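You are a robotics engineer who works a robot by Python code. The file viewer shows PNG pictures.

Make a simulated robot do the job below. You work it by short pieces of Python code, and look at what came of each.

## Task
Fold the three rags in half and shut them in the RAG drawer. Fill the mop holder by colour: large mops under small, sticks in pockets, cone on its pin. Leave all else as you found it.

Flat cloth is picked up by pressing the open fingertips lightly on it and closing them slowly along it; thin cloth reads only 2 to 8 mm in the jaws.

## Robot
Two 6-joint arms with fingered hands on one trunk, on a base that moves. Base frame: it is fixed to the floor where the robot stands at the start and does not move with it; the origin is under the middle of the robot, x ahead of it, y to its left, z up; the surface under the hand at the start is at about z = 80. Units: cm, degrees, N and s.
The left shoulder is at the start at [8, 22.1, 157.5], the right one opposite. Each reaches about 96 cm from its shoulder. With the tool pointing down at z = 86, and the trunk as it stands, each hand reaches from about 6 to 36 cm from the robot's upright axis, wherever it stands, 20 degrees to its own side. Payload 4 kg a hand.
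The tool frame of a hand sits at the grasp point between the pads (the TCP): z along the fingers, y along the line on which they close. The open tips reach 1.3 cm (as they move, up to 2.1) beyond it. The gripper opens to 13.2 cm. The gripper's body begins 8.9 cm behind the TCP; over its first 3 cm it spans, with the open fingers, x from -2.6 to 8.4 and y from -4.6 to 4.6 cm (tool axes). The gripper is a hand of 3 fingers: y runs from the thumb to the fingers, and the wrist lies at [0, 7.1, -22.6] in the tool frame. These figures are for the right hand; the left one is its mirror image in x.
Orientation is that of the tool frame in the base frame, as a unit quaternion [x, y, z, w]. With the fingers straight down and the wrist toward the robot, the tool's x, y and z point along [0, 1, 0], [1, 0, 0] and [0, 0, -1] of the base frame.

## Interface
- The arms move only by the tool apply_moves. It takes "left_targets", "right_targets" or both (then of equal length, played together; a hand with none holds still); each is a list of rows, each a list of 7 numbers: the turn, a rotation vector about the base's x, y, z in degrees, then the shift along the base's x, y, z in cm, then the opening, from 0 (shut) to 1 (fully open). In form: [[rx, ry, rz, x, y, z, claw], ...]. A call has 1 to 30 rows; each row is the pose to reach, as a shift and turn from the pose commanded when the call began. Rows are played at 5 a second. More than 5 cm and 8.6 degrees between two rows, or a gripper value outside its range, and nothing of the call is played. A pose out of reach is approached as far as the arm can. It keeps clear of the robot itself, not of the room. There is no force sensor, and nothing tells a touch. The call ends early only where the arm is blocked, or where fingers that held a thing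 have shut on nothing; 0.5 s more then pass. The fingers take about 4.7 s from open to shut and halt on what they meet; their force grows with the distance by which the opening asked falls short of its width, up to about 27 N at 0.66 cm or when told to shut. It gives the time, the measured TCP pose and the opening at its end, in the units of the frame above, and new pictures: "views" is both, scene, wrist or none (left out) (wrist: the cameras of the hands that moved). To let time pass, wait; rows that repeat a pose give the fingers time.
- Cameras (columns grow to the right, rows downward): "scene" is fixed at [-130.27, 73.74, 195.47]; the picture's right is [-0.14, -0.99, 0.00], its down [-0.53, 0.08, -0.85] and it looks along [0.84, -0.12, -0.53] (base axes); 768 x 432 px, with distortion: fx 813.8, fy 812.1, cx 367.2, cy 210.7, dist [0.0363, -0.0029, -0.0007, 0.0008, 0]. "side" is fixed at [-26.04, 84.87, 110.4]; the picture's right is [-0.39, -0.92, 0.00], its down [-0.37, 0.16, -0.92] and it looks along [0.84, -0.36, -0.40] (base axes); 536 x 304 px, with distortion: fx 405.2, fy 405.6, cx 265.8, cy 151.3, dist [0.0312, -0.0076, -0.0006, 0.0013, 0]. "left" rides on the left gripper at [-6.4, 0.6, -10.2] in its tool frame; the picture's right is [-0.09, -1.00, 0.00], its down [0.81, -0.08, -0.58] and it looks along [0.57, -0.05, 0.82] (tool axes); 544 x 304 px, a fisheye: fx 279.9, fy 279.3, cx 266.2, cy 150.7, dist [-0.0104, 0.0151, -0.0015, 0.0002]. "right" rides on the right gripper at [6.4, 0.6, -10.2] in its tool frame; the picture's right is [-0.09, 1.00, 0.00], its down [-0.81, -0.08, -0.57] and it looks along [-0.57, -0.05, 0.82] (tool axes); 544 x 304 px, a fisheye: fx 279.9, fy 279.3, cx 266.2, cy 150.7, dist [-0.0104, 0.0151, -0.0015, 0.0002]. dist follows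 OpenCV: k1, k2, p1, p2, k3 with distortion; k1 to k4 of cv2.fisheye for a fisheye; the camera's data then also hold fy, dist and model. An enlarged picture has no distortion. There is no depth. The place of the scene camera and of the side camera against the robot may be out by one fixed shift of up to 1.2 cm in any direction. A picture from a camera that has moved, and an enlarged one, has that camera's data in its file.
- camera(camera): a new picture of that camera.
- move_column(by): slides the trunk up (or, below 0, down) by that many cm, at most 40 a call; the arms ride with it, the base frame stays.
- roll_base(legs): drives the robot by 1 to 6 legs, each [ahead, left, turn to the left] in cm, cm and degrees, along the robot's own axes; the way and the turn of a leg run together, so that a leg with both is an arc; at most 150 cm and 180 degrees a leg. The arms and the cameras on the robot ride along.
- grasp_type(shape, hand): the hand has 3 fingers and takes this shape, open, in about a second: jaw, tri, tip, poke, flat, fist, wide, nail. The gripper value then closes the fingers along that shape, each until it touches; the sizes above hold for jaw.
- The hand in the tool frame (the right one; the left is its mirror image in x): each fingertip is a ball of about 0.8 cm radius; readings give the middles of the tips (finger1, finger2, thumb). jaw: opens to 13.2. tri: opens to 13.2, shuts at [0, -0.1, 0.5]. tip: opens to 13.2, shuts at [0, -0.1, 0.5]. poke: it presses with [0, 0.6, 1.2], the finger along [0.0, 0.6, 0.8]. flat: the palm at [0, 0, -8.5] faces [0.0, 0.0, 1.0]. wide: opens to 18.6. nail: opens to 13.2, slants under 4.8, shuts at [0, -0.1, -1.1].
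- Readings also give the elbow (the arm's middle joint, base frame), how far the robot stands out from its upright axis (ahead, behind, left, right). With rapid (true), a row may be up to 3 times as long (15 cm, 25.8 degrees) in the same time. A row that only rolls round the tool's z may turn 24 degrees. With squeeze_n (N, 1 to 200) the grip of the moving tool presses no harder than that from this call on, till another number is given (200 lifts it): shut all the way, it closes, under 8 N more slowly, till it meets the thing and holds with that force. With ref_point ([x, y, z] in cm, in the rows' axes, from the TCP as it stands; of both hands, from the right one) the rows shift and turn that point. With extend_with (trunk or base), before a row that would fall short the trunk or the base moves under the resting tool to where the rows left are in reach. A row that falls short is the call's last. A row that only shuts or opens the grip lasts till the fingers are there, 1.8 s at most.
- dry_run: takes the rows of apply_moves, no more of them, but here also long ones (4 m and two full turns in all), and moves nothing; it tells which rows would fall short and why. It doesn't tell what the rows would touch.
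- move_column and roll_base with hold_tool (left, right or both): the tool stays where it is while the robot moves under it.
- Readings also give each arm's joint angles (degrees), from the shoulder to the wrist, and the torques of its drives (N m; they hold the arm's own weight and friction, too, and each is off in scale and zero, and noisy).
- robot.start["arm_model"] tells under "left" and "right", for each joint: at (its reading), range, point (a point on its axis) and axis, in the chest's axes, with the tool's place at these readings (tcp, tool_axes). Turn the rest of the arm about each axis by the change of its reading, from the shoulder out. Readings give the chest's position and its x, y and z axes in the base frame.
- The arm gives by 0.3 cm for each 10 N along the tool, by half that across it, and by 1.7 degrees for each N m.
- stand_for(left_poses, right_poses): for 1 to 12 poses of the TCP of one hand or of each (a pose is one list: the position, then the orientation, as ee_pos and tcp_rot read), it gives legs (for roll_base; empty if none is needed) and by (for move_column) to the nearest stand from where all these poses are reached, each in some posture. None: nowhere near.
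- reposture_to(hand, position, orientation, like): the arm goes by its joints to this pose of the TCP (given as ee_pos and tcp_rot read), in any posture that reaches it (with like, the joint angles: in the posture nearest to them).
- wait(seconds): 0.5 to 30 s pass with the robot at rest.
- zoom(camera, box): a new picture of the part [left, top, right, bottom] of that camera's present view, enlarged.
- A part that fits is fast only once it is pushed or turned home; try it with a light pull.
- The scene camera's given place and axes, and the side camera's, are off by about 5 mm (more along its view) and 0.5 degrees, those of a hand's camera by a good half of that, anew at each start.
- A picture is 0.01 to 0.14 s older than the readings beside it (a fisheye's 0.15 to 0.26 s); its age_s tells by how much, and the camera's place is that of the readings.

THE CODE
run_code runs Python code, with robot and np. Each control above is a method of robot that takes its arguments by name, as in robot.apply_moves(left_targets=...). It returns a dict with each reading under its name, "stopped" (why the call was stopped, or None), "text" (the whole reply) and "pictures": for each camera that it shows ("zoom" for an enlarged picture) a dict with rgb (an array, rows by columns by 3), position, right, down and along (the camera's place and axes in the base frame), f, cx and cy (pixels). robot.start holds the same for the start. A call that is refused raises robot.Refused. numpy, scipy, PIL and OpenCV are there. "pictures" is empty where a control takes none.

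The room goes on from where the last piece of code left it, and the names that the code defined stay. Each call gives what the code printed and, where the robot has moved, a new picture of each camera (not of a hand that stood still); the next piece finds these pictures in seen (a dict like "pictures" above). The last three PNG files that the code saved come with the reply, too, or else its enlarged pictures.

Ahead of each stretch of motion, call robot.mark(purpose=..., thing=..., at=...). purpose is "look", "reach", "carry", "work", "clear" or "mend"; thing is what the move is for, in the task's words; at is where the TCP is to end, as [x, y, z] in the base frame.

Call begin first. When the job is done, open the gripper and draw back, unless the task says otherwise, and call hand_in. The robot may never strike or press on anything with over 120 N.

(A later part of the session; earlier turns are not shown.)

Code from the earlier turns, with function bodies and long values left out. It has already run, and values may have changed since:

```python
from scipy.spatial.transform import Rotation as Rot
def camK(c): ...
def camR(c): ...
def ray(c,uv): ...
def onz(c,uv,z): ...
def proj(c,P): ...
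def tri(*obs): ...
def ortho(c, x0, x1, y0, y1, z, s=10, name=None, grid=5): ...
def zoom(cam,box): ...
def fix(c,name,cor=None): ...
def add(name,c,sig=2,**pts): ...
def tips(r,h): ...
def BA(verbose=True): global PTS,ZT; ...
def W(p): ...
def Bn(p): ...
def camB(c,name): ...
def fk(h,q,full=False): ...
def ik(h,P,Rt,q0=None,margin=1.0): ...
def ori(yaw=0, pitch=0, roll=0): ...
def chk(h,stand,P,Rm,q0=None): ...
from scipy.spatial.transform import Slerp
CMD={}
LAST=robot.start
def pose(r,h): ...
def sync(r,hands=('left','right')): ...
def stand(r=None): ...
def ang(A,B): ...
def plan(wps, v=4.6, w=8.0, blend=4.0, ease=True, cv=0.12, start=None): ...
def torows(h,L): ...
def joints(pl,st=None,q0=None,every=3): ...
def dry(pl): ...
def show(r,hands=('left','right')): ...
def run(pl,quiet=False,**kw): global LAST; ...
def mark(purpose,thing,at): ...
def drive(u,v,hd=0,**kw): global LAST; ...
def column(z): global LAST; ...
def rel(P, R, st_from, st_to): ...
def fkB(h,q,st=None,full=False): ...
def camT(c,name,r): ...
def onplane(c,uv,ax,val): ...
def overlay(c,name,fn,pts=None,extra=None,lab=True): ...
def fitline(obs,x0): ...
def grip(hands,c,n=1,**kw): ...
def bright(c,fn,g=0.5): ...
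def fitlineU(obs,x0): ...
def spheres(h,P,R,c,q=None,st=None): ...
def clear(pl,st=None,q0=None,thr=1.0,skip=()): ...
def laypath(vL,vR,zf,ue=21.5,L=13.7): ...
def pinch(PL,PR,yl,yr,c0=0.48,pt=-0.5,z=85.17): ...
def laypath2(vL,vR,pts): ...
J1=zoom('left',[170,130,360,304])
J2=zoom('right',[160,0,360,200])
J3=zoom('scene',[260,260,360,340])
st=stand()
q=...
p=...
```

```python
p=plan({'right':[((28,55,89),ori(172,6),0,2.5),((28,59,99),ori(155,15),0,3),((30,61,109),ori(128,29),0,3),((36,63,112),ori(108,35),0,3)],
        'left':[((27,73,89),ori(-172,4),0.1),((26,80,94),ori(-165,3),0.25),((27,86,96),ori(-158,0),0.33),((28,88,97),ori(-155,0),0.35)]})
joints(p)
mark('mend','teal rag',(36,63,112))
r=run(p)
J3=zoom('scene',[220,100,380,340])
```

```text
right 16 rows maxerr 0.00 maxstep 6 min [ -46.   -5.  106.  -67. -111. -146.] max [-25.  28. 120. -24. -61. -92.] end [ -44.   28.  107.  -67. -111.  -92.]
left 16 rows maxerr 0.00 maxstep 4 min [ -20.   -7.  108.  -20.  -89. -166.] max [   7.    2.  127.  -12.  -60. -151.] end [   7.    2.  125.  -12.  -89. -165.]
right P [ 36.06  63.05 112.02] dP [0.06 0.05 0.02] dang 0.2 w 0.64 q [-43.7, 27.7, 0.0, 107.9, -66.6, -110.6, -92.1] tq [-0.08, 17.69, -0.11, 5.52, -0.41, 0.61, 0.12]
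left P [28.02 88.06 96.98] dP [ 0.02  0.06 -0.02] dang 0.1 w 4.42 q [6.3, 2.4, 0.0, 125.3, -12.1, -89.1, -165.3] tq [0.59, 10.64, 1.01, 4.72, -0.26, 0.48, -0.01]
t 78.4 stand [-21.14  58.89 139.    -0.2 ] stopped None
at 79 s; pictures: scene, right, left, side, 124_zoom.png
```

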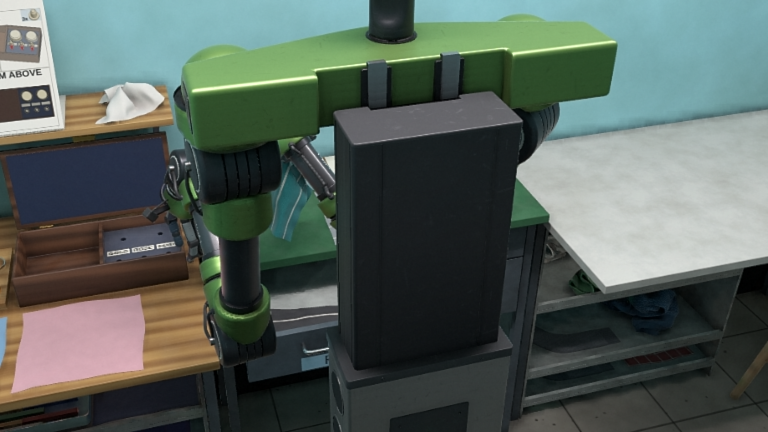

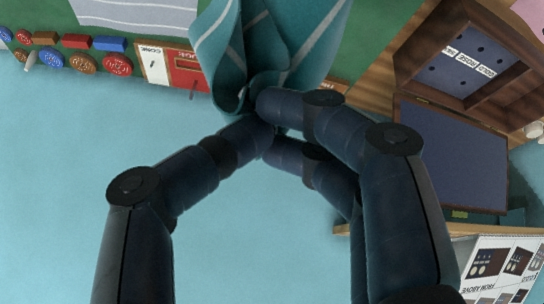

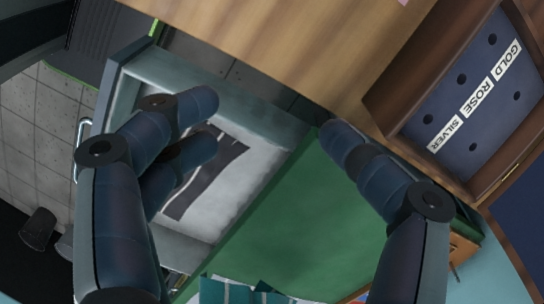

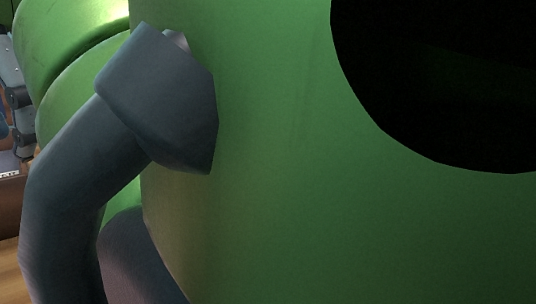

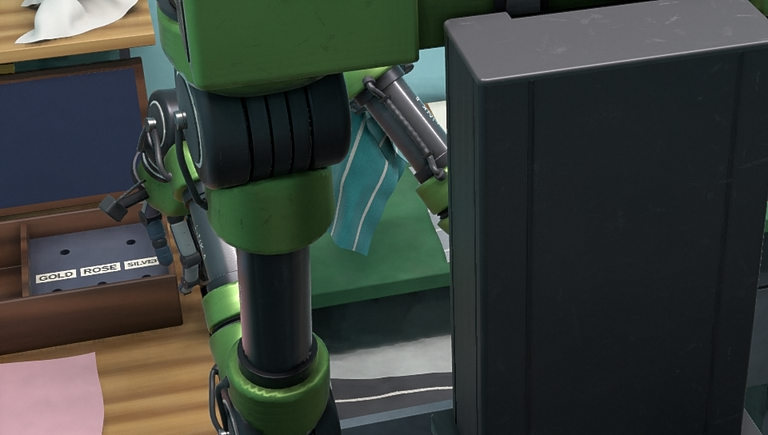

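```python
J1=zoom('left',[150,200,400,304]);J2=zoom('right',[130,0,410,130]);J3=zoom('scene',[250,140,340,250])
```

```text
at 81 s; pictures: 126_zoom.png, 127_zoom.png, 128_zoom.png
```

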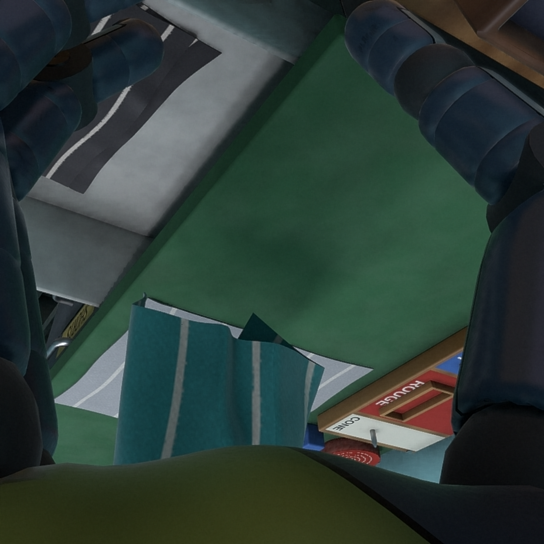

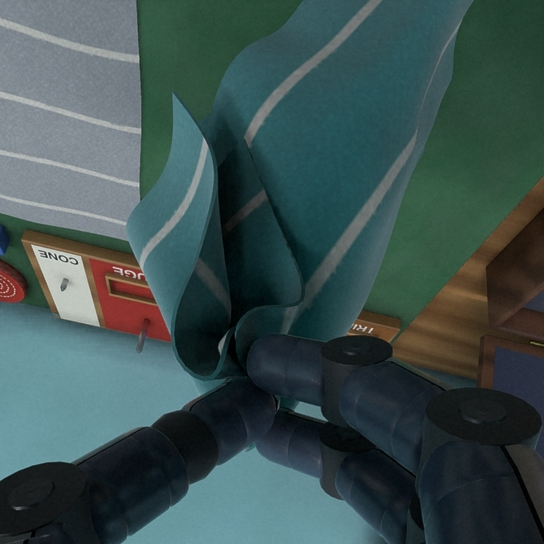

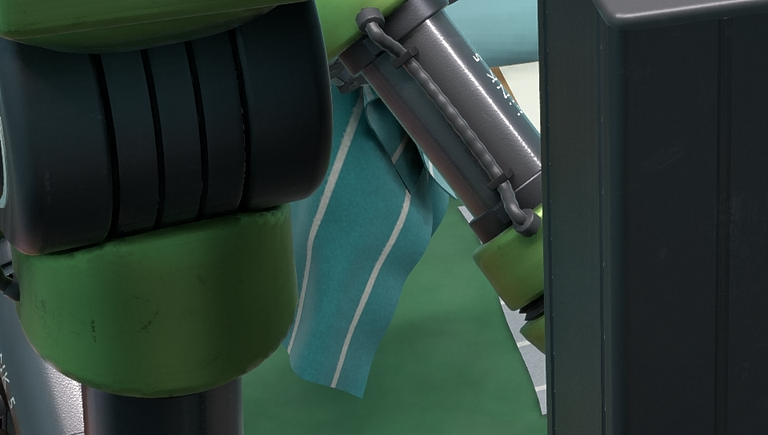

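```python
jl,jr,js=camB(J1,'left'),camB(J2,'right'),camB(J3,'scene')
print('D',tri((jl,(146,294)),(js,(362,397))))
print('stripe',tri((jl,(184,320)),(js,(290,351))),tri((jl,(133,304)),(js,(290,351))),tri((jl,(133,304)),(js,(333,387))))
for z in (86,87,88,89): print(z,'C',onz(jl,(253,313),z),'s3',onz(jl,(256,341),z+1),'bend',onz(jl,(323,367),z+1))
print('earA',tri((jr,(245,142)),(js,(411,195))))
for z in (99,101,103): print('earB',onz(jr,(173,91),z))
J4=zoom('right',[200,0,400,40])
```

```text
D (array([34.06, 64.96, 90.52]), [0.11, 0.11])
stripe (array([35.17, 68.77, 93.61]), [0.01, 0.01]) (array([32.37, 69.38, 94.61]), [0.74, 0.74]) (array([32.81, 66.82, 92.38]), [0.09, 0.09])
86 C [45.38 58.74 86.  ] s3 [46.87 56.68 87.  ] bend [54.36 55.6  87.  ]
87 C [44.41 60.37 87.  ] s3 [45.78 58.49 88.  ] bend [52.9  57.47 88.  ]
88 C [43.44 62.01 88.  ] s3 [44.69 60.31 89.  ] bend [51.44 59.34 89.  ]
89 C [42.47 63.64 89.  ] s3 [43.59 62.13 90.  ] bend [49.98 61.21 90.  ]
earA (array([ 36.53,  61.19, 101.9 ]), [0.14, 0.14])
earB [37.57 58.22 99.  ]
earB [ 36.2   58.62 101.  ]
earB [ 34.83  59.02 103.  ]
at 82 s; pictures: 129_zoom.png
```

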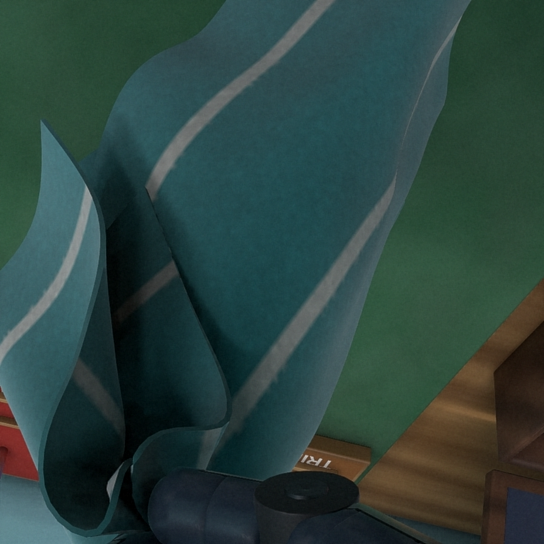

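```python
J1=zoom('left',[180,250,310,304]);J3=zoom('scene',[255,180,327,252]);J4=zoom('right',[240,0,400,8])
bright(J1,'a.png',.7);bright(J3,'b.png',.7);bright(J4,'c.png',.7)
```

```text
at 82 s; pictures: a.png, b.png, c.png
```

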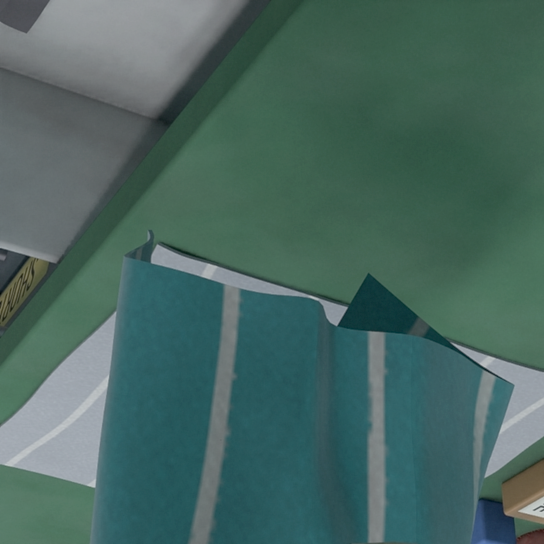

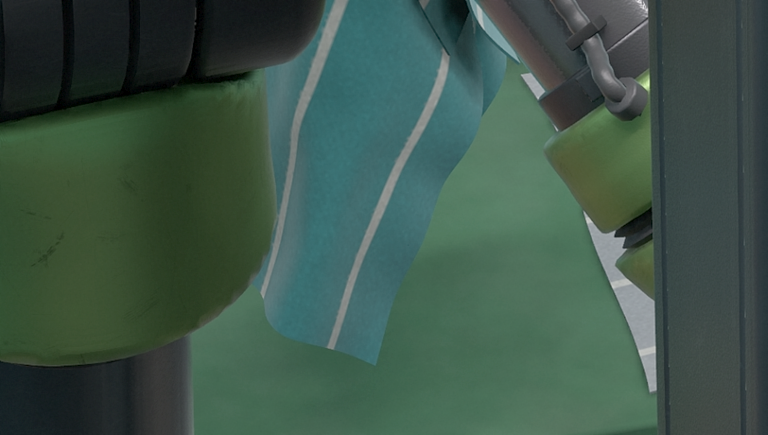

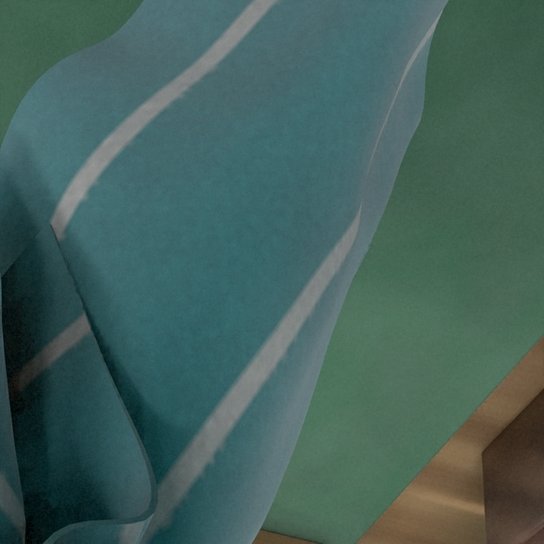

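```python
jl,js=camB(J1,'left'),camB(J3,'scene')
print('D',tri((jl,(149,231)),(js,(377,364))))
print('s2',tri((jl,(232,287)),(js,(264,298))))
print('bend',tri((jl,(124,256)),(js,(280,334))),tri((jl,(124,256)),(js,(300,340))))
print('s1',tri((jl,(143,249)),(js,(331,348))))
print('side edge',onplane(js,[(390,310),(420,245),(445,180)],0,34.0))
st=stand()
for roll in (-50,-65,-80):
  for y in (-180,-165):
    Rm=ori(y,0,roll)
    q,e=chk('left',st,(34,66,93),Rm,LAST['left_joint angles']);print(roll,y,q.round(),round(e,2),Rm[:,2],fkB('left',q,st,True)[2][[3,5]].round().tolist())
```

```text
D (array([33.94, 64.91, 90.49]), [0.01, 0.01])
s2 (array([35.15, 68.8 , 93.52]), [0.05, 0.05])
bend (array([32.18, 68.8 , 93.66]), [0.09, 0.09]) (array([32.39, 68.03, 93.17]), [0.03, 0.03])
s1 (array([33.26, 66.73, 92.06]), [0.02, 0.02])
side edge [[34.   64.29 92.79]
 [34.   63.02 95.46]
 [34.   61.96 98.12]]
-50 -180 [   3.    3.    0.  102.   44.  -63. -169.] 0.0 [ 0.   -0.77 -0.64] [[-7.0, 81.0, 102.0], [27.0, 83.0, 107.0]]
-50 -165 [   2.    4.    0.  104.   33.  -67. -150.] 0.0 [ 0.   -0.77 -0.64] [[-7.0, 81.0, 102.0], [27.0, 82.0, 109.0]]
-65 -180 [   7.    3.    0.   97.   59.  -60. -171.] 1.47 [ 0.   -0.91 -0.42] [[-7.0, 82.0, 102.0], [27.0, 86.0, 104.0]]
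-65 -165 [   7.    4.    0.   97.   51.  -63. -156.] 0.0 [ 0.   -0.91 -0.42] [[-7.0, 82.0, 102.0], [27.0, 86.0, 104.0]]
-80 -180 [   9.    3.    0.   92.   72.  -59. -171.] 3.83 [ 0.   -0.98 -0.17] [[-8.0, 82.0, 102.0], [26.0, 87.0, 100.0]]
-80 -165 [  10.    4.    0.   87.   70.  -61. -164.] 0.0 [ 0.   -0.98 -0.17] [[-7.0, 82.0, 102.0], [27.0, 88.0, 99.0]]
at 82 s; pictures: none, as the robot has not moved
```

```python
def frame(z,y):
    z=np.array(z,float);z/=np.linalg.norm(z);y=np.array(y,float);y-=z*(y@z);y/=np.linalg.norm(y);return np.c_[np.cross(y,z),y,z]
Rg=frame((0.36,-0.93,-0.03),(-0.93,-0.35,-0.2))
Pg=np.array([33.6,65.5,92.5])-0.3*Rg[:,2]
Ppre=Pg-5.5*Rg[:,2]+[0,0,-0.4]
print(chk('left',st,Pg,Rg,[10,4,0,87,70,-61,-164]))
Rmid=Slerp([0,1],Rot.from_matrix([CMD['left'][1],Rg]))(0.7).as_matrix()
p=plan({'left':[((29.5,78,93.5),Rmid,0.33),(Ppre,Rg,0.33)]})
joints(p);clear(p,thr=3);dry(p)
```

```text
(array([   2.29,  -10.26,    0.  ,  103.26,   72.4 ,  -29.63, -171.  ]), 7.53139724525224)
left 13 rows maxerr 8.58 maxstep 9 min [   8.  -12.  106.   -7.  -87. -171.] max [  23.    1.  126.   74.  -40. -163.] end [  12.  -12.  106.   74.  -40. -171.]
left near: {}
left hand would fall short: row 8, 9, 10, 11, 12, 13 (row 8: joint 6 at its end (1 is at the shoulder); short by 0.7 cm and 4.0 degrees; another posture of the arm reaches the last pose; with extend_with the robot looks for a place from which the rows are in reach)
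left fingertips at the last pose, as now bent (base frame): [[17.8, 73.2, 90.4], [17.4, 72.9, 92.8], [22.8, 76.3, 92.8]]
at 82 s; pictures: scene, side
```

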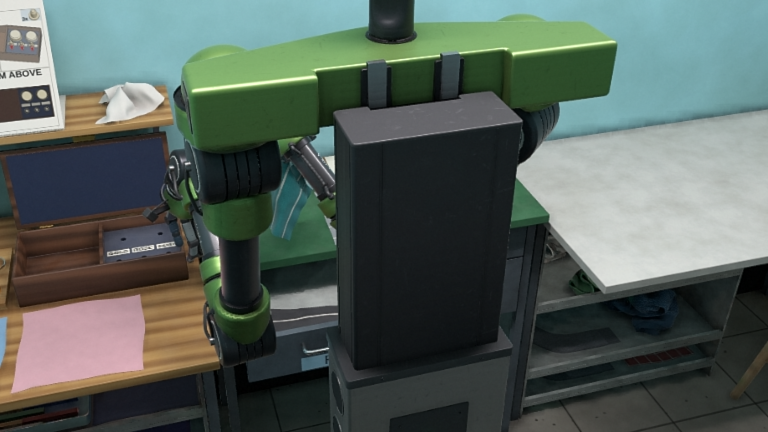

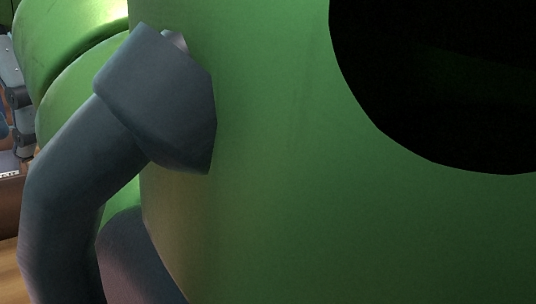

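```python
for zz in [(0.25,-0.96,-0.1),(0.15,-0.98,-0.15),(0.25,-0.94,-0.25)]:
  for yz in (0.1,0.2,0.3):
    Rg=frame(zz,(-0.95,-0.25,yz));Pg=np.array([33.6,65.5,92.5])-0.3*Rg[:,2];Ppre=Pg-5.5*Rg[:,2]
    a=chk('left',st,Pg,Rg,[10,4,0,87,70,-61,-164]);b=chk('left',st,Ppre,Rg,a[0])
    print(zz,yz,a[0].round(),round(a[1],1),b[0].round(),round(b[1],1))
```

```text
(0.25, -0.96, -0.1) 0.1 [   8.   -5.    0.   93.   78.  -43. -171.] 1.0 [  17.   -6.    0.   95.   78.  -52. -171.] 1.3
(0.25, -0.96, -0.1) 0.2 [   8.   -5.    0.   93.   75.  -44. -166.] 0.0 [  17.   -6.    0.   94.   76.  -53. -168.] 0.0
(0.25, -0.96, -0.1) 0.3 [   8.   -5.    0.   94.   70.  -45. -157.] 0.0 [  17.   -5.    0.   95.   71.  -54. -160.] 0.0
(0.15, -0.98, -0.15) 0.1 [   9.   -2.    0.   91.   75.  -50. -171.] 0.6 [  17.   -2.    0.   93.   75.  -59. -171.] 0.9
(0.15, -0.98, -0.15) 0.2 [   9.   -2.    0.   91.   72.  -51. -165.] 0.0 [  17.   -1.    0.   92.   73.  -59. -166.] 0.0
(0.15, -0.98, -0.15) 0.3 [   9.   -2.    0.   92.   67.  -52. -157.] 0.0 [  17.   -1.    0.   93.   68.  -61. -159.] 0.0
(0.25, -0.94, -0.25) 0.1 [   7.   -6.    0.   98.   66.  -43. -166.] 0.0 [  16.   -6.    0.  101.   68.  -52. -168.] 0.0
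(0.25, -0.94, -0.25) 0.2 [   7.   -6.    0.   99.   60.  -45. -156.] 0.0 [  15.   -6.    0.  102.   63.  -54. -159.] 0.0
(0.25, -0.94, -0.25) 0.3 [   6.   -5.    0.  100.   55.  -47. -148.] 0.0 [  15.   -6.    0.  102.   58.  -55. -152.] 0.0
at 82 s; pictures: none, as the robot has not moved
```

```python
Rg=frame((0.25,-0.96,-0.12),(-0.95,-0.25,0.22));Pg=np.array([33.6,65.5,92.5])-0.3*Rg[:,2];Ppre=Pg-5.5*Rg[:,2]+[0,0,-0.7]
Rmid=Slerp([0,1],Rot.from_matrix([CMD['left'][1],Rg]))(0.7).as_matrix()
p=plan({'left':[((30,78,93.2),Rmid,0.33),(Ppre,Rg,0.33)]})
joints(p);clear(p,thr=3)
mark('mend','teal rag',Pg)
r=run(p)
J3=zoom('scene',[255,180,327,252])
```

```text
left 12 rows maxerr 0.00 maxstep 9 min [   8.   -6.   94.   -7.  -88. -166.] max [  22.    2.  125.   74.  -53. -156.] end [  17.   -5.   94.   74.  -53. -166.]
left near: {}
left P [32.17 71.21 92.49] dP [ 0.02  0.14 -0.01] dang 0.3 w 4.26 q [16.5, -5.6, 0.0, 94.6, 73.6, -52.3, -165.6] tq [0.38, 8.78, 0.61, 5.08, 1.07, 0.0, 0.27]
t 84.5 stand [-21.14  58.89 139.    -0.2 ] stopped None
at 84 s; pictures: scene, left, side, 136_zoom.png
```

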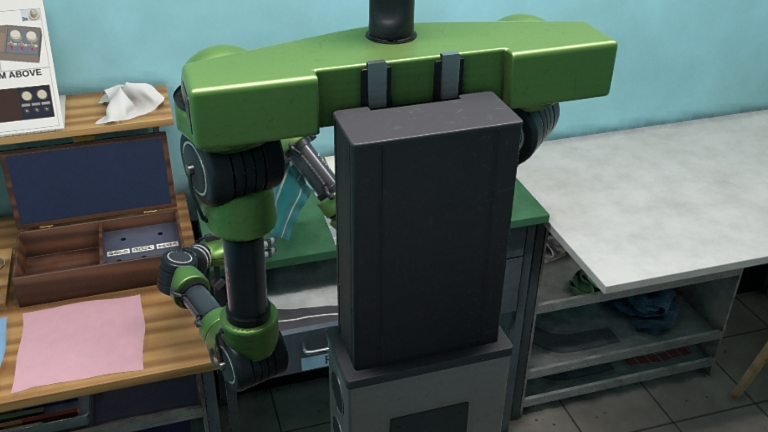

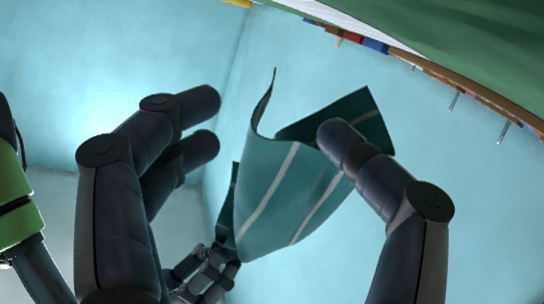

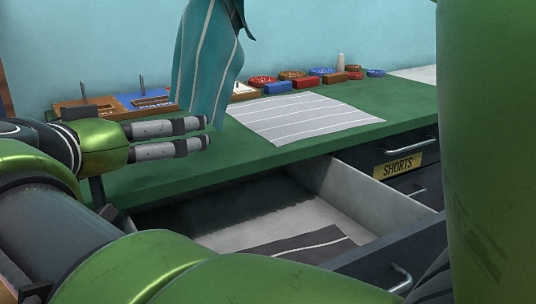

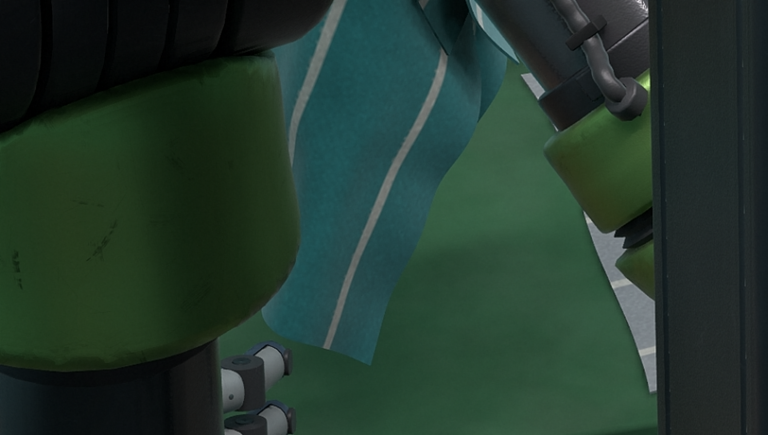

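```python
cl,cs,js=camB(seen['left'],'left'),camB(seen['side'],'side'),camB(J3,'scene')
D=tri((cl,(275,67)),(cs,(221,132)),(js,(372,364)));print('D',D)
print('s1',tri((cl,(270,95)),(cs,(212,125)),(js,(326,348))))
print('s2',tri((cl,(297,142)),(cs,(189,112))))
print('C',tri((cl,(367,86)),(jl,(369,274))))
print('side edge',onplane(cs,[(225,108),(232,88),(240,70)],0,34.2))
print(Pg, Bn(tips(LAST,'left')))
```

```text
D (array([33.87, 65.17, 90.61]), [0.06, 0.05, 0.06])
s1 (array([33.42, 66.81, 92.  ]), [0.08, 0.14, 0.1])
s2 (array([35.04, 69.02, 93.71]), [0.01, 0.01])
C (array([41.34, 65.27, 90.02]), [0.07, 0.07])
side edge [[34.2  64.29 93.68]
 [34.2  63.14 96.21]
 [34.2  61.88 98.43]]
[33.52 65.79 92.54] [[29.25 69.86 91.89]
 [29.77 69.64 94.3 ]
 [35.15 71.73 91.83]]
at 84 s; pictures: none, as the robot has not moved
```

```python
Pg=np.array([33.65,65.9,92.8])
p=plan({'left':[(Pg-2*Rg[:,2]+[0,0,-0.8],Rg,0.3,1.5),(Pg,Rg,0.26,1.0)]},blend=1)
p['left']+=[[Pg,Rg,0.0]]*2
r=run(p);print(r['left_fingertips'])
J3=zoom('side',[160,70,280,170])
```

```text
left P [33.68 66.   92.78] dP [ 0.03  0.1  -0.02] dang 0.3 w 0.0 q [7.6, -5.0, 0.0, 94.5, 70.8, -43.9, -161.2] tq [0.35, 8.28, 0.75, 5.85, 0.79, 0.14, 0.23]
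t 88.2 stand [-21.14  58.89 139.    -0.2 ] stopped None
[[-1.19, 0.22, 0.6], [1.27, 0.45, 0.46], [-0.03, -0.5, 0.43]]
at 88 s; pictures: scene, left, side, 139_zoom.png
```

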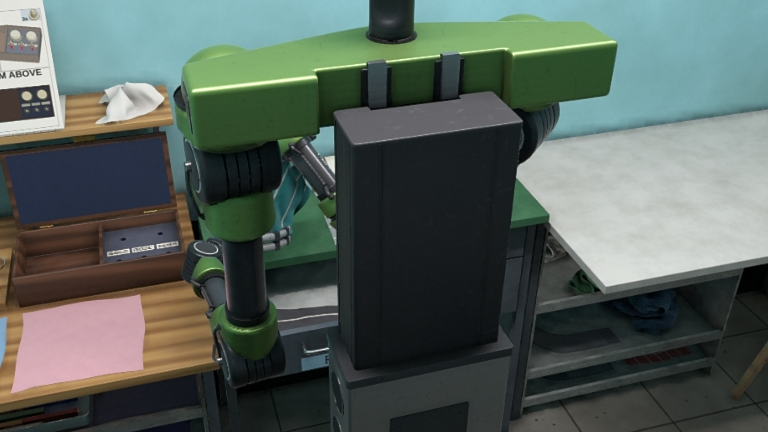

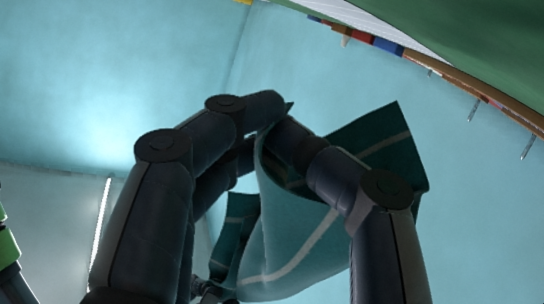

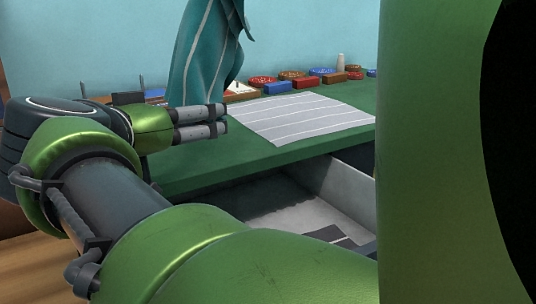

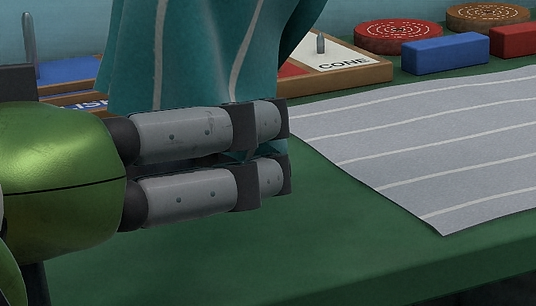

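```python
Rl2=ori(-165,22,-10)
sl=Slerp([0,1],Rot.from_matrix([Rg,Rl2]))
p=plan({'left':[((35,69,97),sl(0.15).as_matrix(),0,2.5),((40,73,106),sl(0.55).as_matrix(),0,3),((45,73,118),Rl2,0,3)],
        'right':[((37.5,60,112.5),ori(125,32),0),((41,56.5,114),ori(150,28),0),((45,55.5,116),ori(168,25,8),0)]},w=7)
joints(p);clear(p,thr=3);dry(p)
print([round(np.linalg.norm(a[0]-b[0]),1) for a,b in zip(p['left'],p['right'])])
def gap(pl):
    out=[]
    for a,b in zip(pl['left'],pl['right']):
        A=spheres('left',*a);B=spheres('right',*b)
        out.append(round(float(min(np.linalg.norm(x-y)-r-s for _,x,r in A for _,y,s in B)),1))
    return out
print(gap(p))
```

```text
left 13 rows maxerr 0.00 maxstep 9 min [  -8.   -5.   97.  -12.  -90. -159.] max [  10.   31.  120.   67.  -46. -142.] end [  -8.   31.  117.  -12.  -90. -155.]
right 13 rows maxerr 0.00 maxstep 7 min [ -43.   26.  108.  -66. -109. -149.] max [-23.  30. 114. -25. -83. -95.] end [ -23.   30.  112.  -25.  -83. -149.]
left near: {}
right near: {}
every row is in reach
left fingertips at the last pose, as now bent (base frame): [[32.5, 80.2, 117.0], [33.2, 78.0, 117.7], [33.5, 79.5, 117.7]]
right fingertips at the last pose, as now bent (base frame): [[35.2, 60.9, 115.2], [35.4, 63.3, 115.8], [36.2, 61.9, 116.2]]
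[np.float64(19.0), np.float64(18.3), np.float64(17.9), np.float64(17.5), np.float64(17.4), np.float64(17.6), np.float64(17.7), np.float64(17.6), np.float64(17.4), np.float64(17.2), np.float64(17.3), np.float64(17.5), np.float64(17.6)]
[14.7, 14.1, 13.7, 13.6, 13.1, 12.9, 12.7, 12.5, 11.7, 10.3, 9.1, 8.4, 8.1]
at 88 s; pictures: scene, side
```

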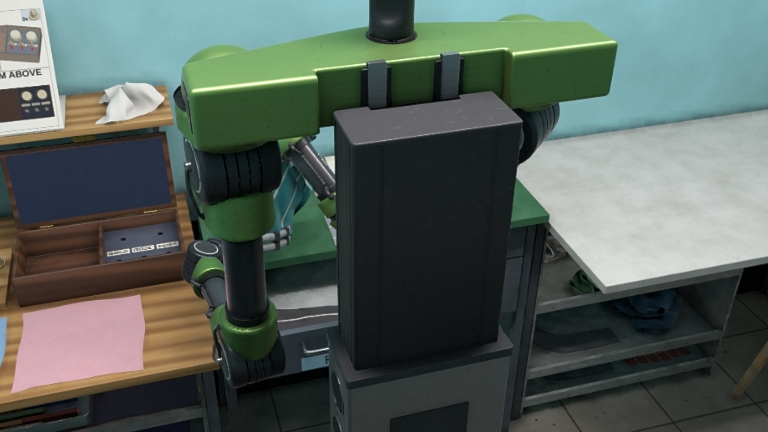

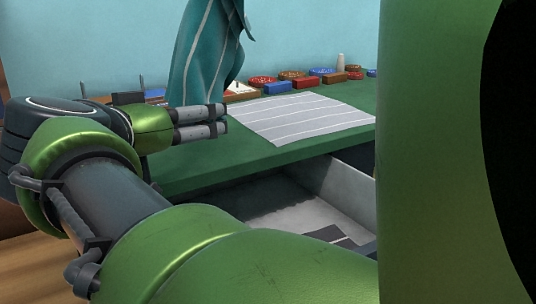

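```python
mark('mend','teal rag',(45,73,118))
r=run(p);print(r['left_fingertips'])
```

```text
left P [ 45.01  73.03 117.98] dP [ 0.01  0.03 -0.02] dang 0.3 w 0.0 q [-8.8, 31.7, 0.0, 117.7, -12.6, -90.2, -154.9] tq [0.1, 18.63, 0.63, 3.0, -0.23, 0.74, 0.07]
right P [ 45.02  55.53 116.02] dP [0.02 0.03 0.02] dang 0.1 w 0.62 q [-22.7, 30.3, 0.0, 113.0, -24.4, -82.8, -149.6] tq [0.03, 17.9, -0.04, 6.02, -0.12, 0.85, 0.02]
t 91.5 stand [-21.14  58.89 139.    -0.2 ] stopped None
[[-1.16, 0.14, 0.49], [1.2, 0.28, 0.55], [-0.03, -0.5, 0.43]]
at 92 s; pictures: scene, right, left, side
```

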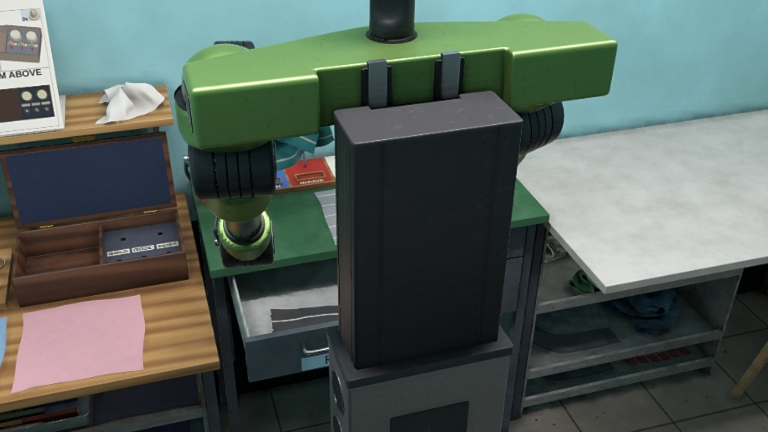

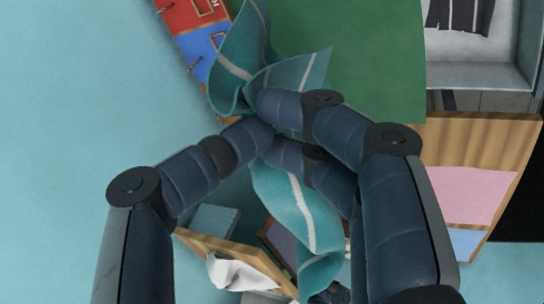

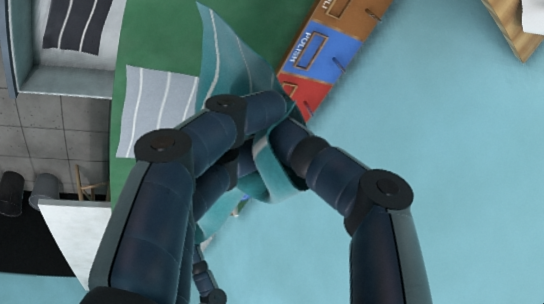

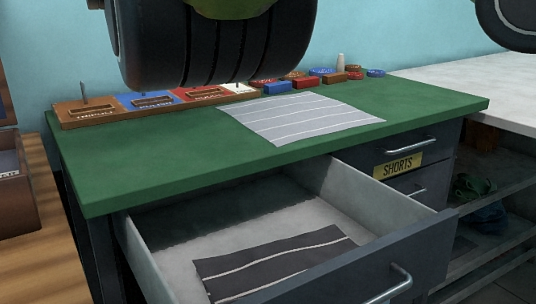

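```python
Rg2=frame((0.25,0.92,-0.35),(-0.95,0.25,0.15))
sl=Slerp([0,1],Rot.from_matrix([CMD['right'][1],Rg2]))
p=plan({'right':[((45,58,108),sl(0.3).as_matrix(),0,3),((44.5,61.5,103),sl(0.6).as_matrix(),0,2.5)]})
joints(p);print(gap({'left':[CMD['left']]*len(p['right']),'right':p['right']}),[round(np.linalg.norm(CMD['left'][0]-b[0]),1) for b in p['right']])
r=run(p,quiet=True)
r=grip(['right'],0.3)
p=plan({'right':[((42,51,99),Rg2,0.36,3)]});joints(p);clear(p,thr=3)
r=run(p)
cl=robot.camera(camera='left')['pictures']['left']
J3=zoom('scene',[220,100,380,260])
```

```text
right 7 rows maxerr 0.00 maxstep 5 min [ -22.   16.  103.  -22.  -81. -147.] max [ -15.   29.  112.    4.  -57. -127.] end [ -15.   16.  103.    4.  -57. -127.]
[9.0, 10.8, 11.3, 11.8, 12.2, 12.7, 12.9] [np.float64(17.4), np.float64(17.3), np.float64(17.6), np.float64(18.0), np.float64(18.3), np.float64(18.7), np.float64(18.9)]
right P [ 44.56  61.52 102.95] dP [ 0.06  0.02 -0.05] dang 0.1 w 4.0 q [-15.3, 16.0, 0.0, 103.8, 3.9, -57.5, -127.5] tq [-0.21, 15.58, -0.11, 7.6, 0.21, 0.78, 0.1]
t 95.0 stand [-21.14  58.89 139.    -0.2 ] stopped None
right 6 rows maxerr 0.00 maxstep 10 min [ -13.    8.   97.    8.  -56. -146.] max [   5.   14.  104.   47.  -51. -129.] end [   5.    8.   97.   47.  -51. -146.]
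right near: {}
right P [42.   51.12 98.92] dP [ 0.    0.12 -0.08] dang 0.2 w 4.71 q [5.3, 8.3, 0.0, 97.0, 47.2, -51.3, -146.6] tq [-0.11, 13.35, -0.09, 7.86, 0.72, 0.48, 0.17]
t 97.9 stand [-21.14  58.89 139.    -0.2 ] stopped None
at 98 s; pictures: scene, right, side, 149_zoom.png
```

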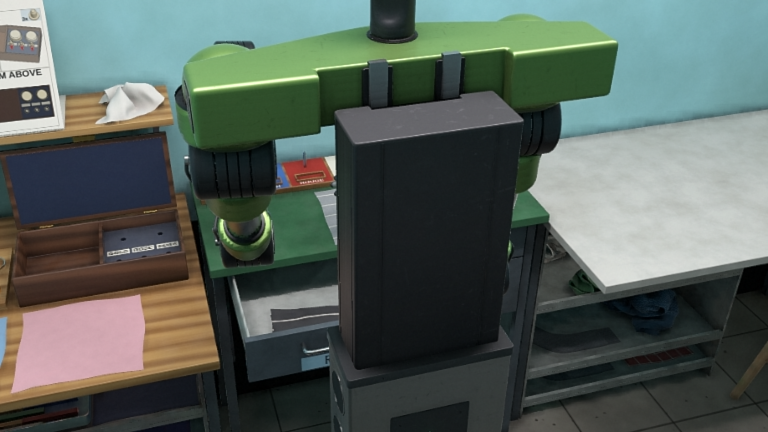

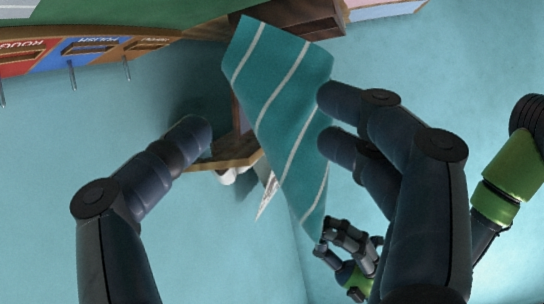

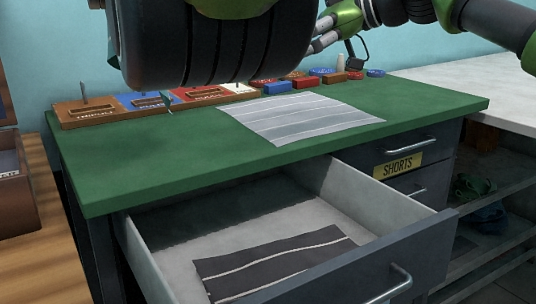

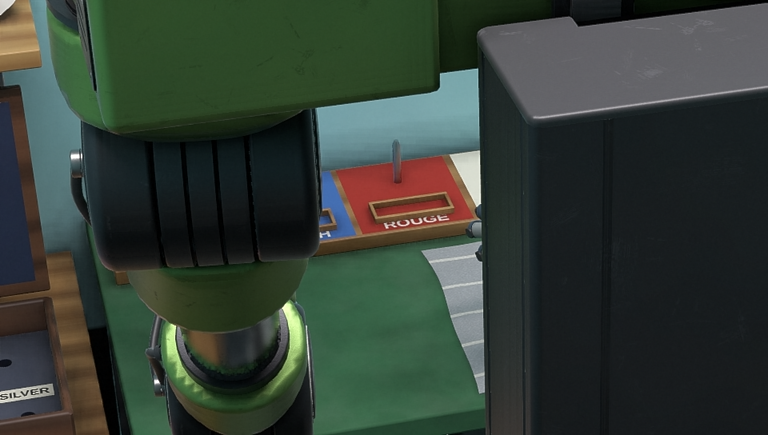

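```python
r=robot.wait(seconds=1.5);LAST=r
J1=zoom('left',[130,0,400,150]);J2=zoom('right',[170,0,400,270]);J3=zoom('side',[80,0,220,130])
```

```text
at 102 s; pictures: scene, side, 152_zoom.png, 153_zoom.png, 154_zoom.png
```

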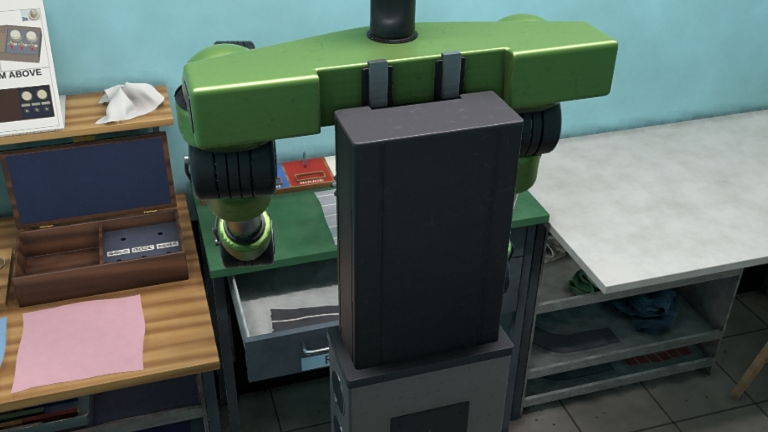

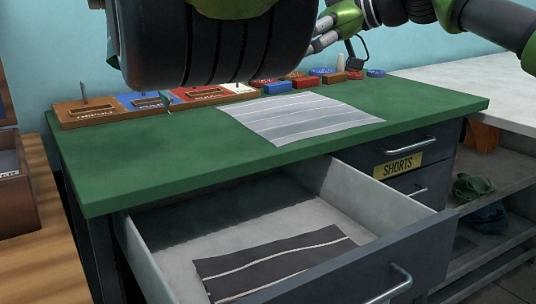

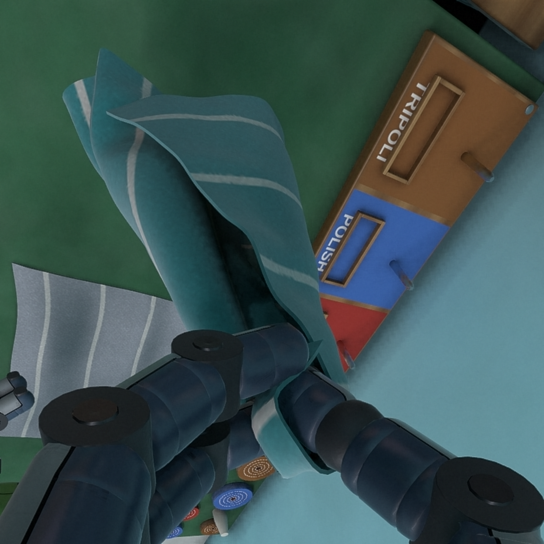

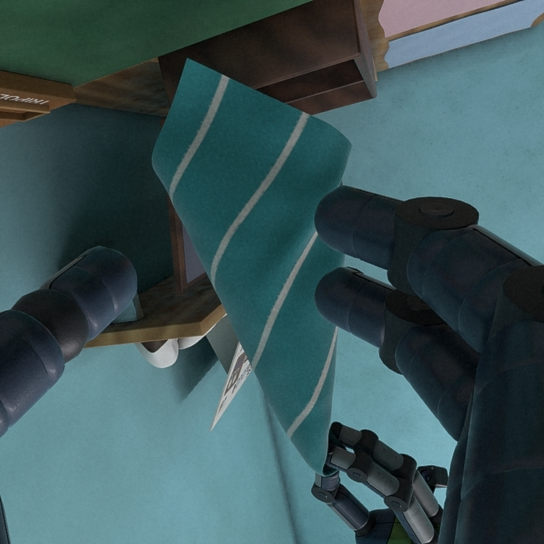

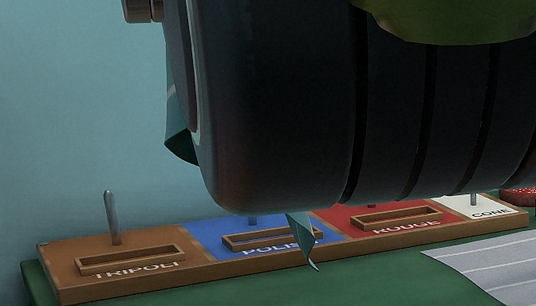

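```python
jl=camB(J1,'left');G=CMD['left'][0]
for z in (94,96,98): 
    c=onz(jl,(107,110),z);print(c,np.linalg.norm(c-G))
print('B',tri((jl,(101,47)),(camB(J2,'right'),(187,58)),(camB(J3,'side'),(319,270))))
Rl3=ori(-112,22,-4)
Rg3=frame((0.48,0.82,-0.3),(-0.85,0.5,0.1))
p=plan({'left':[((46,69,118.5),Rl3,0)],'right':[((32,57,99),Rg3,0.3)]},w=5,v=2.5)
joints(p);clear(p,thr=3);dry(p);print(gap(p))
```

```text
[42.75 70.87 94.  ] 24.198531759657794
[42.52 71.48 96.  ] 22.19202850181828
[42.28 72.09 98.  ] 20.205228020516984
B (array([45.4 , 69.53, 89.28]), [4.17, 3.32, 1.96])
left 12 rows maxerr 0.00 maxstep 4 min [ -19.   32.  102.  -48. -111. -153.] max [  -9.   42.  117.  -14.  -90. -115.] end [ -19.   42.  102.  -48. -111. -115.]
right 12 rows maxerr 0.00 maxstep 5 min [ -11.  -14.   98.   13.  -50. -145.] max [   5.    7.  118.   46.  -32. -110.] end [ -11.  -14.  118.   13.  -32. -110.]
left near: {}
right near: {}
every row is in reach
left fingertips at the last pose, as now bent (base frame): [[33.6, 75.6, 117.5], [35.7, 74.9, 118.4], [34.8, 76.0, 118.1]]
right fingertips at the last pose, as now bent (base frame): [[19.7, 62.8, 98.0], [20.1, 63.4, 100.2], [25.7, 60.5, 98.5]]
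[24.2, 23.9, 23.6, 23.4, 23.2, 22.9, 22.7, 22.6, 22.6, 22.7, 22.9, 23.0]
at 102 s; pictures: scene, side
```

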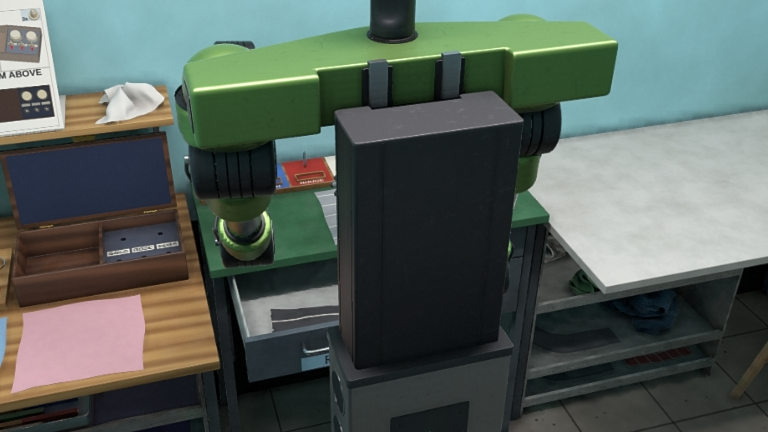

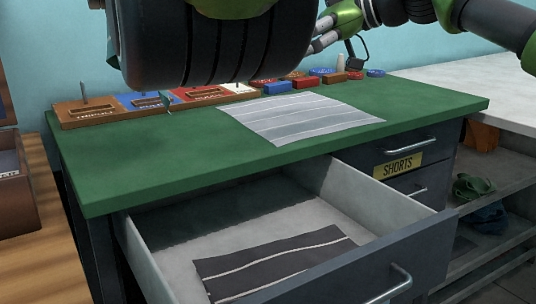

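```python
jr,jd=camB(J2,'right'),camB(J3,'side')
B_=tri((jr,(187,58)),(jd,(319,270)));print(B_,proj(jl,B_[0]))
for z in (92,94,96,98): 
    c=onz(jl,(101,47),z);print('A?',c,np.linalg.norm(c-G),proj(jr,c),proj(jd,c))
for z in (94,96,98): 
    c=onz(jl,(107,110),z);print('C',c,proj(jr,c),proj(jd,c))
J5=zoom('left',[150,10,290,130]);J6=zoom('left',[220,90,320,210])
bright(J5,'a.png',.7);bright(J6,'b.png',.7)
```

```text
(array([47.93, 66.96, 89.45]), [0.1, 0.1]) [167.18 171.72]
A? [42.2  73.21 92.  ] 26.15118150629524 [316.85  88.51] [246.95 271.32]
A? [42.01 73.64 94.  ] 24.19406786667555 [325.94 121.  ] [236.14 240.3 ]
A? [41.82 74.07 96.  ] 22.254553791103778 [334.56 151.83] [224.87 207.94]
A? [41.63 74.5  98.  ] 20.337675080664592 [342.75 181.12] [213.1  174.16]
C [42.75 70.87 94.  ] [307.06 121.8 ] [279.07 229.98]
C [42.52 71.48 96.  ] [318.05 154.7 ] [266.36 199.11]
C [42.28 72.09 98.  ] [328.35 185.56] [253.06 166.78]
at 102 s; pictures: a.png, b.png
```

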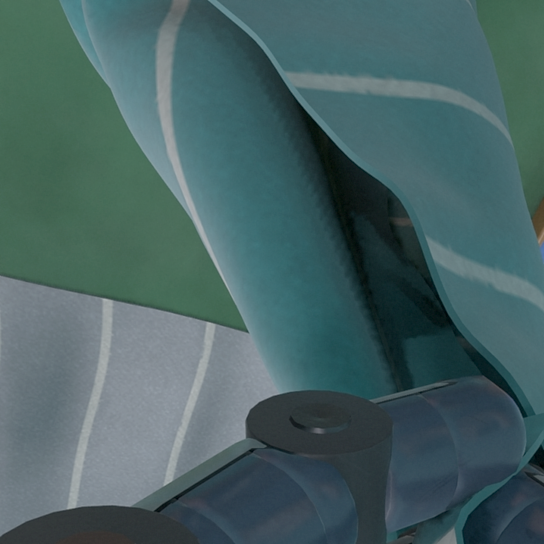

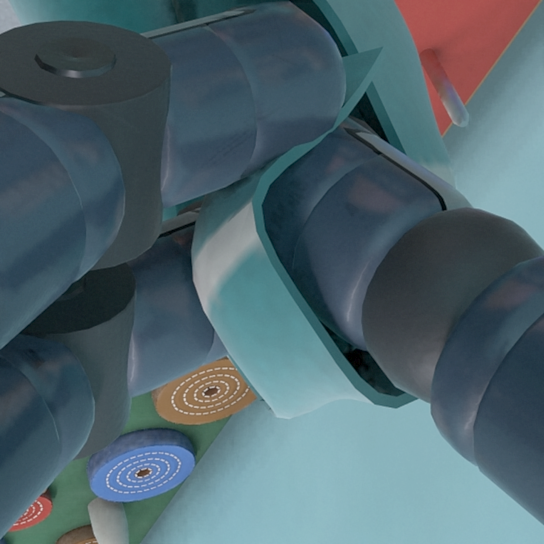

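```python
p=plan({'left':[((46,69,118.5),Rl3,0)],'right':[((33,57,101),Rg3,0.3)]},w=5,v=2.5)
mark('mend','teal rag',(42,66,100))
r=run(p)
r=robot.wait(seconds=1.5);LAST=r
J1=zoom('left',[130,0,400,150]);J2=zoom('right',[150,0,400,270]);J3=zoom('side',[120,0,260,130])
```

```text
left P [ 46.    69.06 118.51] dP [0.   0.06 0.01] dang 0.3 w 0.0 q [-19.5, 41.8, 0.0, 102.1, -47.8, -111.1, -114.9] tq [1.2, 20.85, 0.97, 3.87, -0.34, 0.5, 0.1]
right P [ 33.07  57.06 100.93] dP [ 0.07  0.06 -0.07] dang 0.2 w 3.8 q [-10.3, -11.6, 0.0, 119.7, 12.5, -35.7, -109.8] tq [-0.07, 6.97, -0.1, 8.04, 0.36, 0.89, 0.13]
t 105.4 stand [-21.14  58.89 139.    -0.2 ] stopped None
at 107 s; pictures: scene, right, left, side, 162_zoom.png, 163_zoom.png, 164_zoom.png
```

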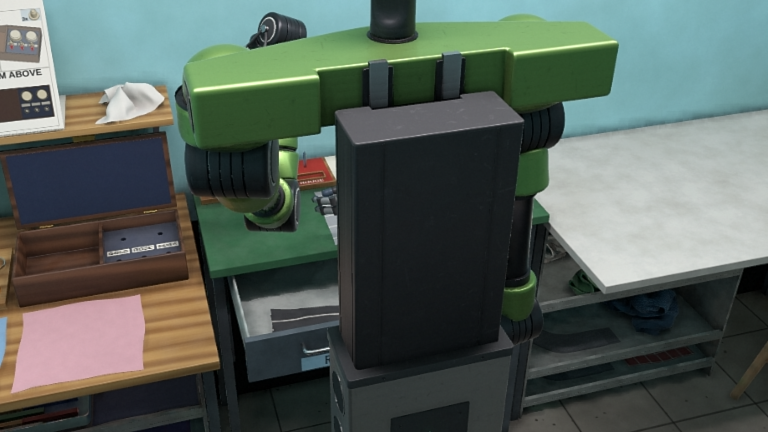

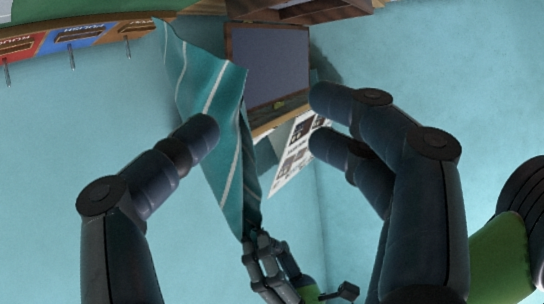

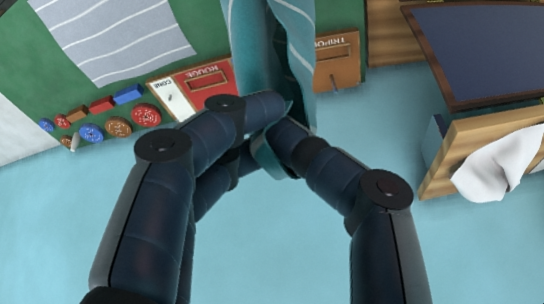

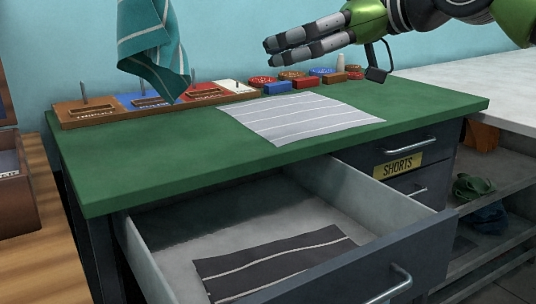

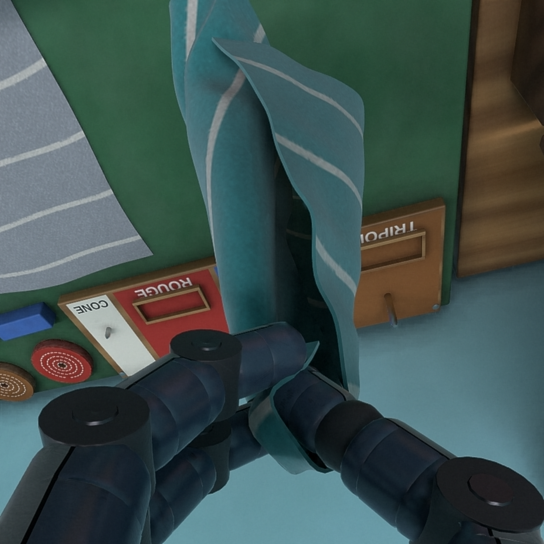

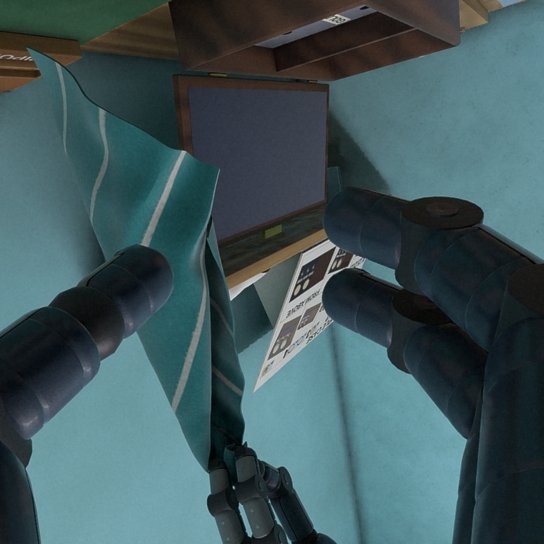

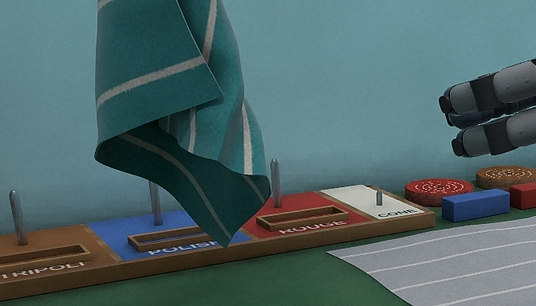

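```python
jl,jr,jd=camB(J1,'left'),camB(J2,'right'),camB(J3,'side')
C_=tri((jl,(212,40)),(jd,(223,96)));print('C',C_,proj(jr,C_[0]))
s5=tri((jl,(228,55)),(jd,(204,62)));print('s5',s5)
s4=tri((jl,(277,137)),(jd,(178,-5)));print('s4~',s4)
print('bend',tri((jl,(364,100)),(jd,(95,150))))
print('body stripe end',tri((jl,(262,28)),(jd,(190,150))))
print('hem bend',tri((jr,(219,169)),(jd,(228,172))),tri((jr,(219,169)),(jd,(212,160))))
print('stripe end 2',tri((jr,(183,152)),(jd,(247,175))))
print('B',tri((jr,(27,47)),(jd,(226,247))))
J4=zoom('side',[105,0,205,110]);bright(J4,'a.png',.7)
J5=zoom('right',[200,40,300,160]);bright(J5,'b.png',.6)
print(proj(camB(J5,'right'),C_[0]),proj(camB(J5,'right'),s5[0]))
```

```text
C (array([ 43.33,  67.65, 101.43]), [0.07, 0.07]) [203.11 234.72]
s5 (array([ 43.42,  68.46, 103.39]), [0.02, 0.02])
s4~ (array([ 45.09,  69.43, 106.95]), [0.37, 0.37])
bend (array([48.99, 73.97, 98.03]), [0.0, 0.0])
body stripe end (array([44.46, 69.59, 98.31]), [0.07, 0.07])
hem bend (array([41.72, 68.24, 97.78]), [0.42, 0.42]) (array([42.35, 68.94, 98.11]), [0.09, 0.09])
stripe end 2 (array([42.69, 66.76, 96.94]), [0.13, 0.13])
B (array([51.08, 65.63, 90.05]), [0.1, 0.1])
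[226.88 316.51] [263.58 392.98]
at 107 s; pictures: a.png, b.png
```

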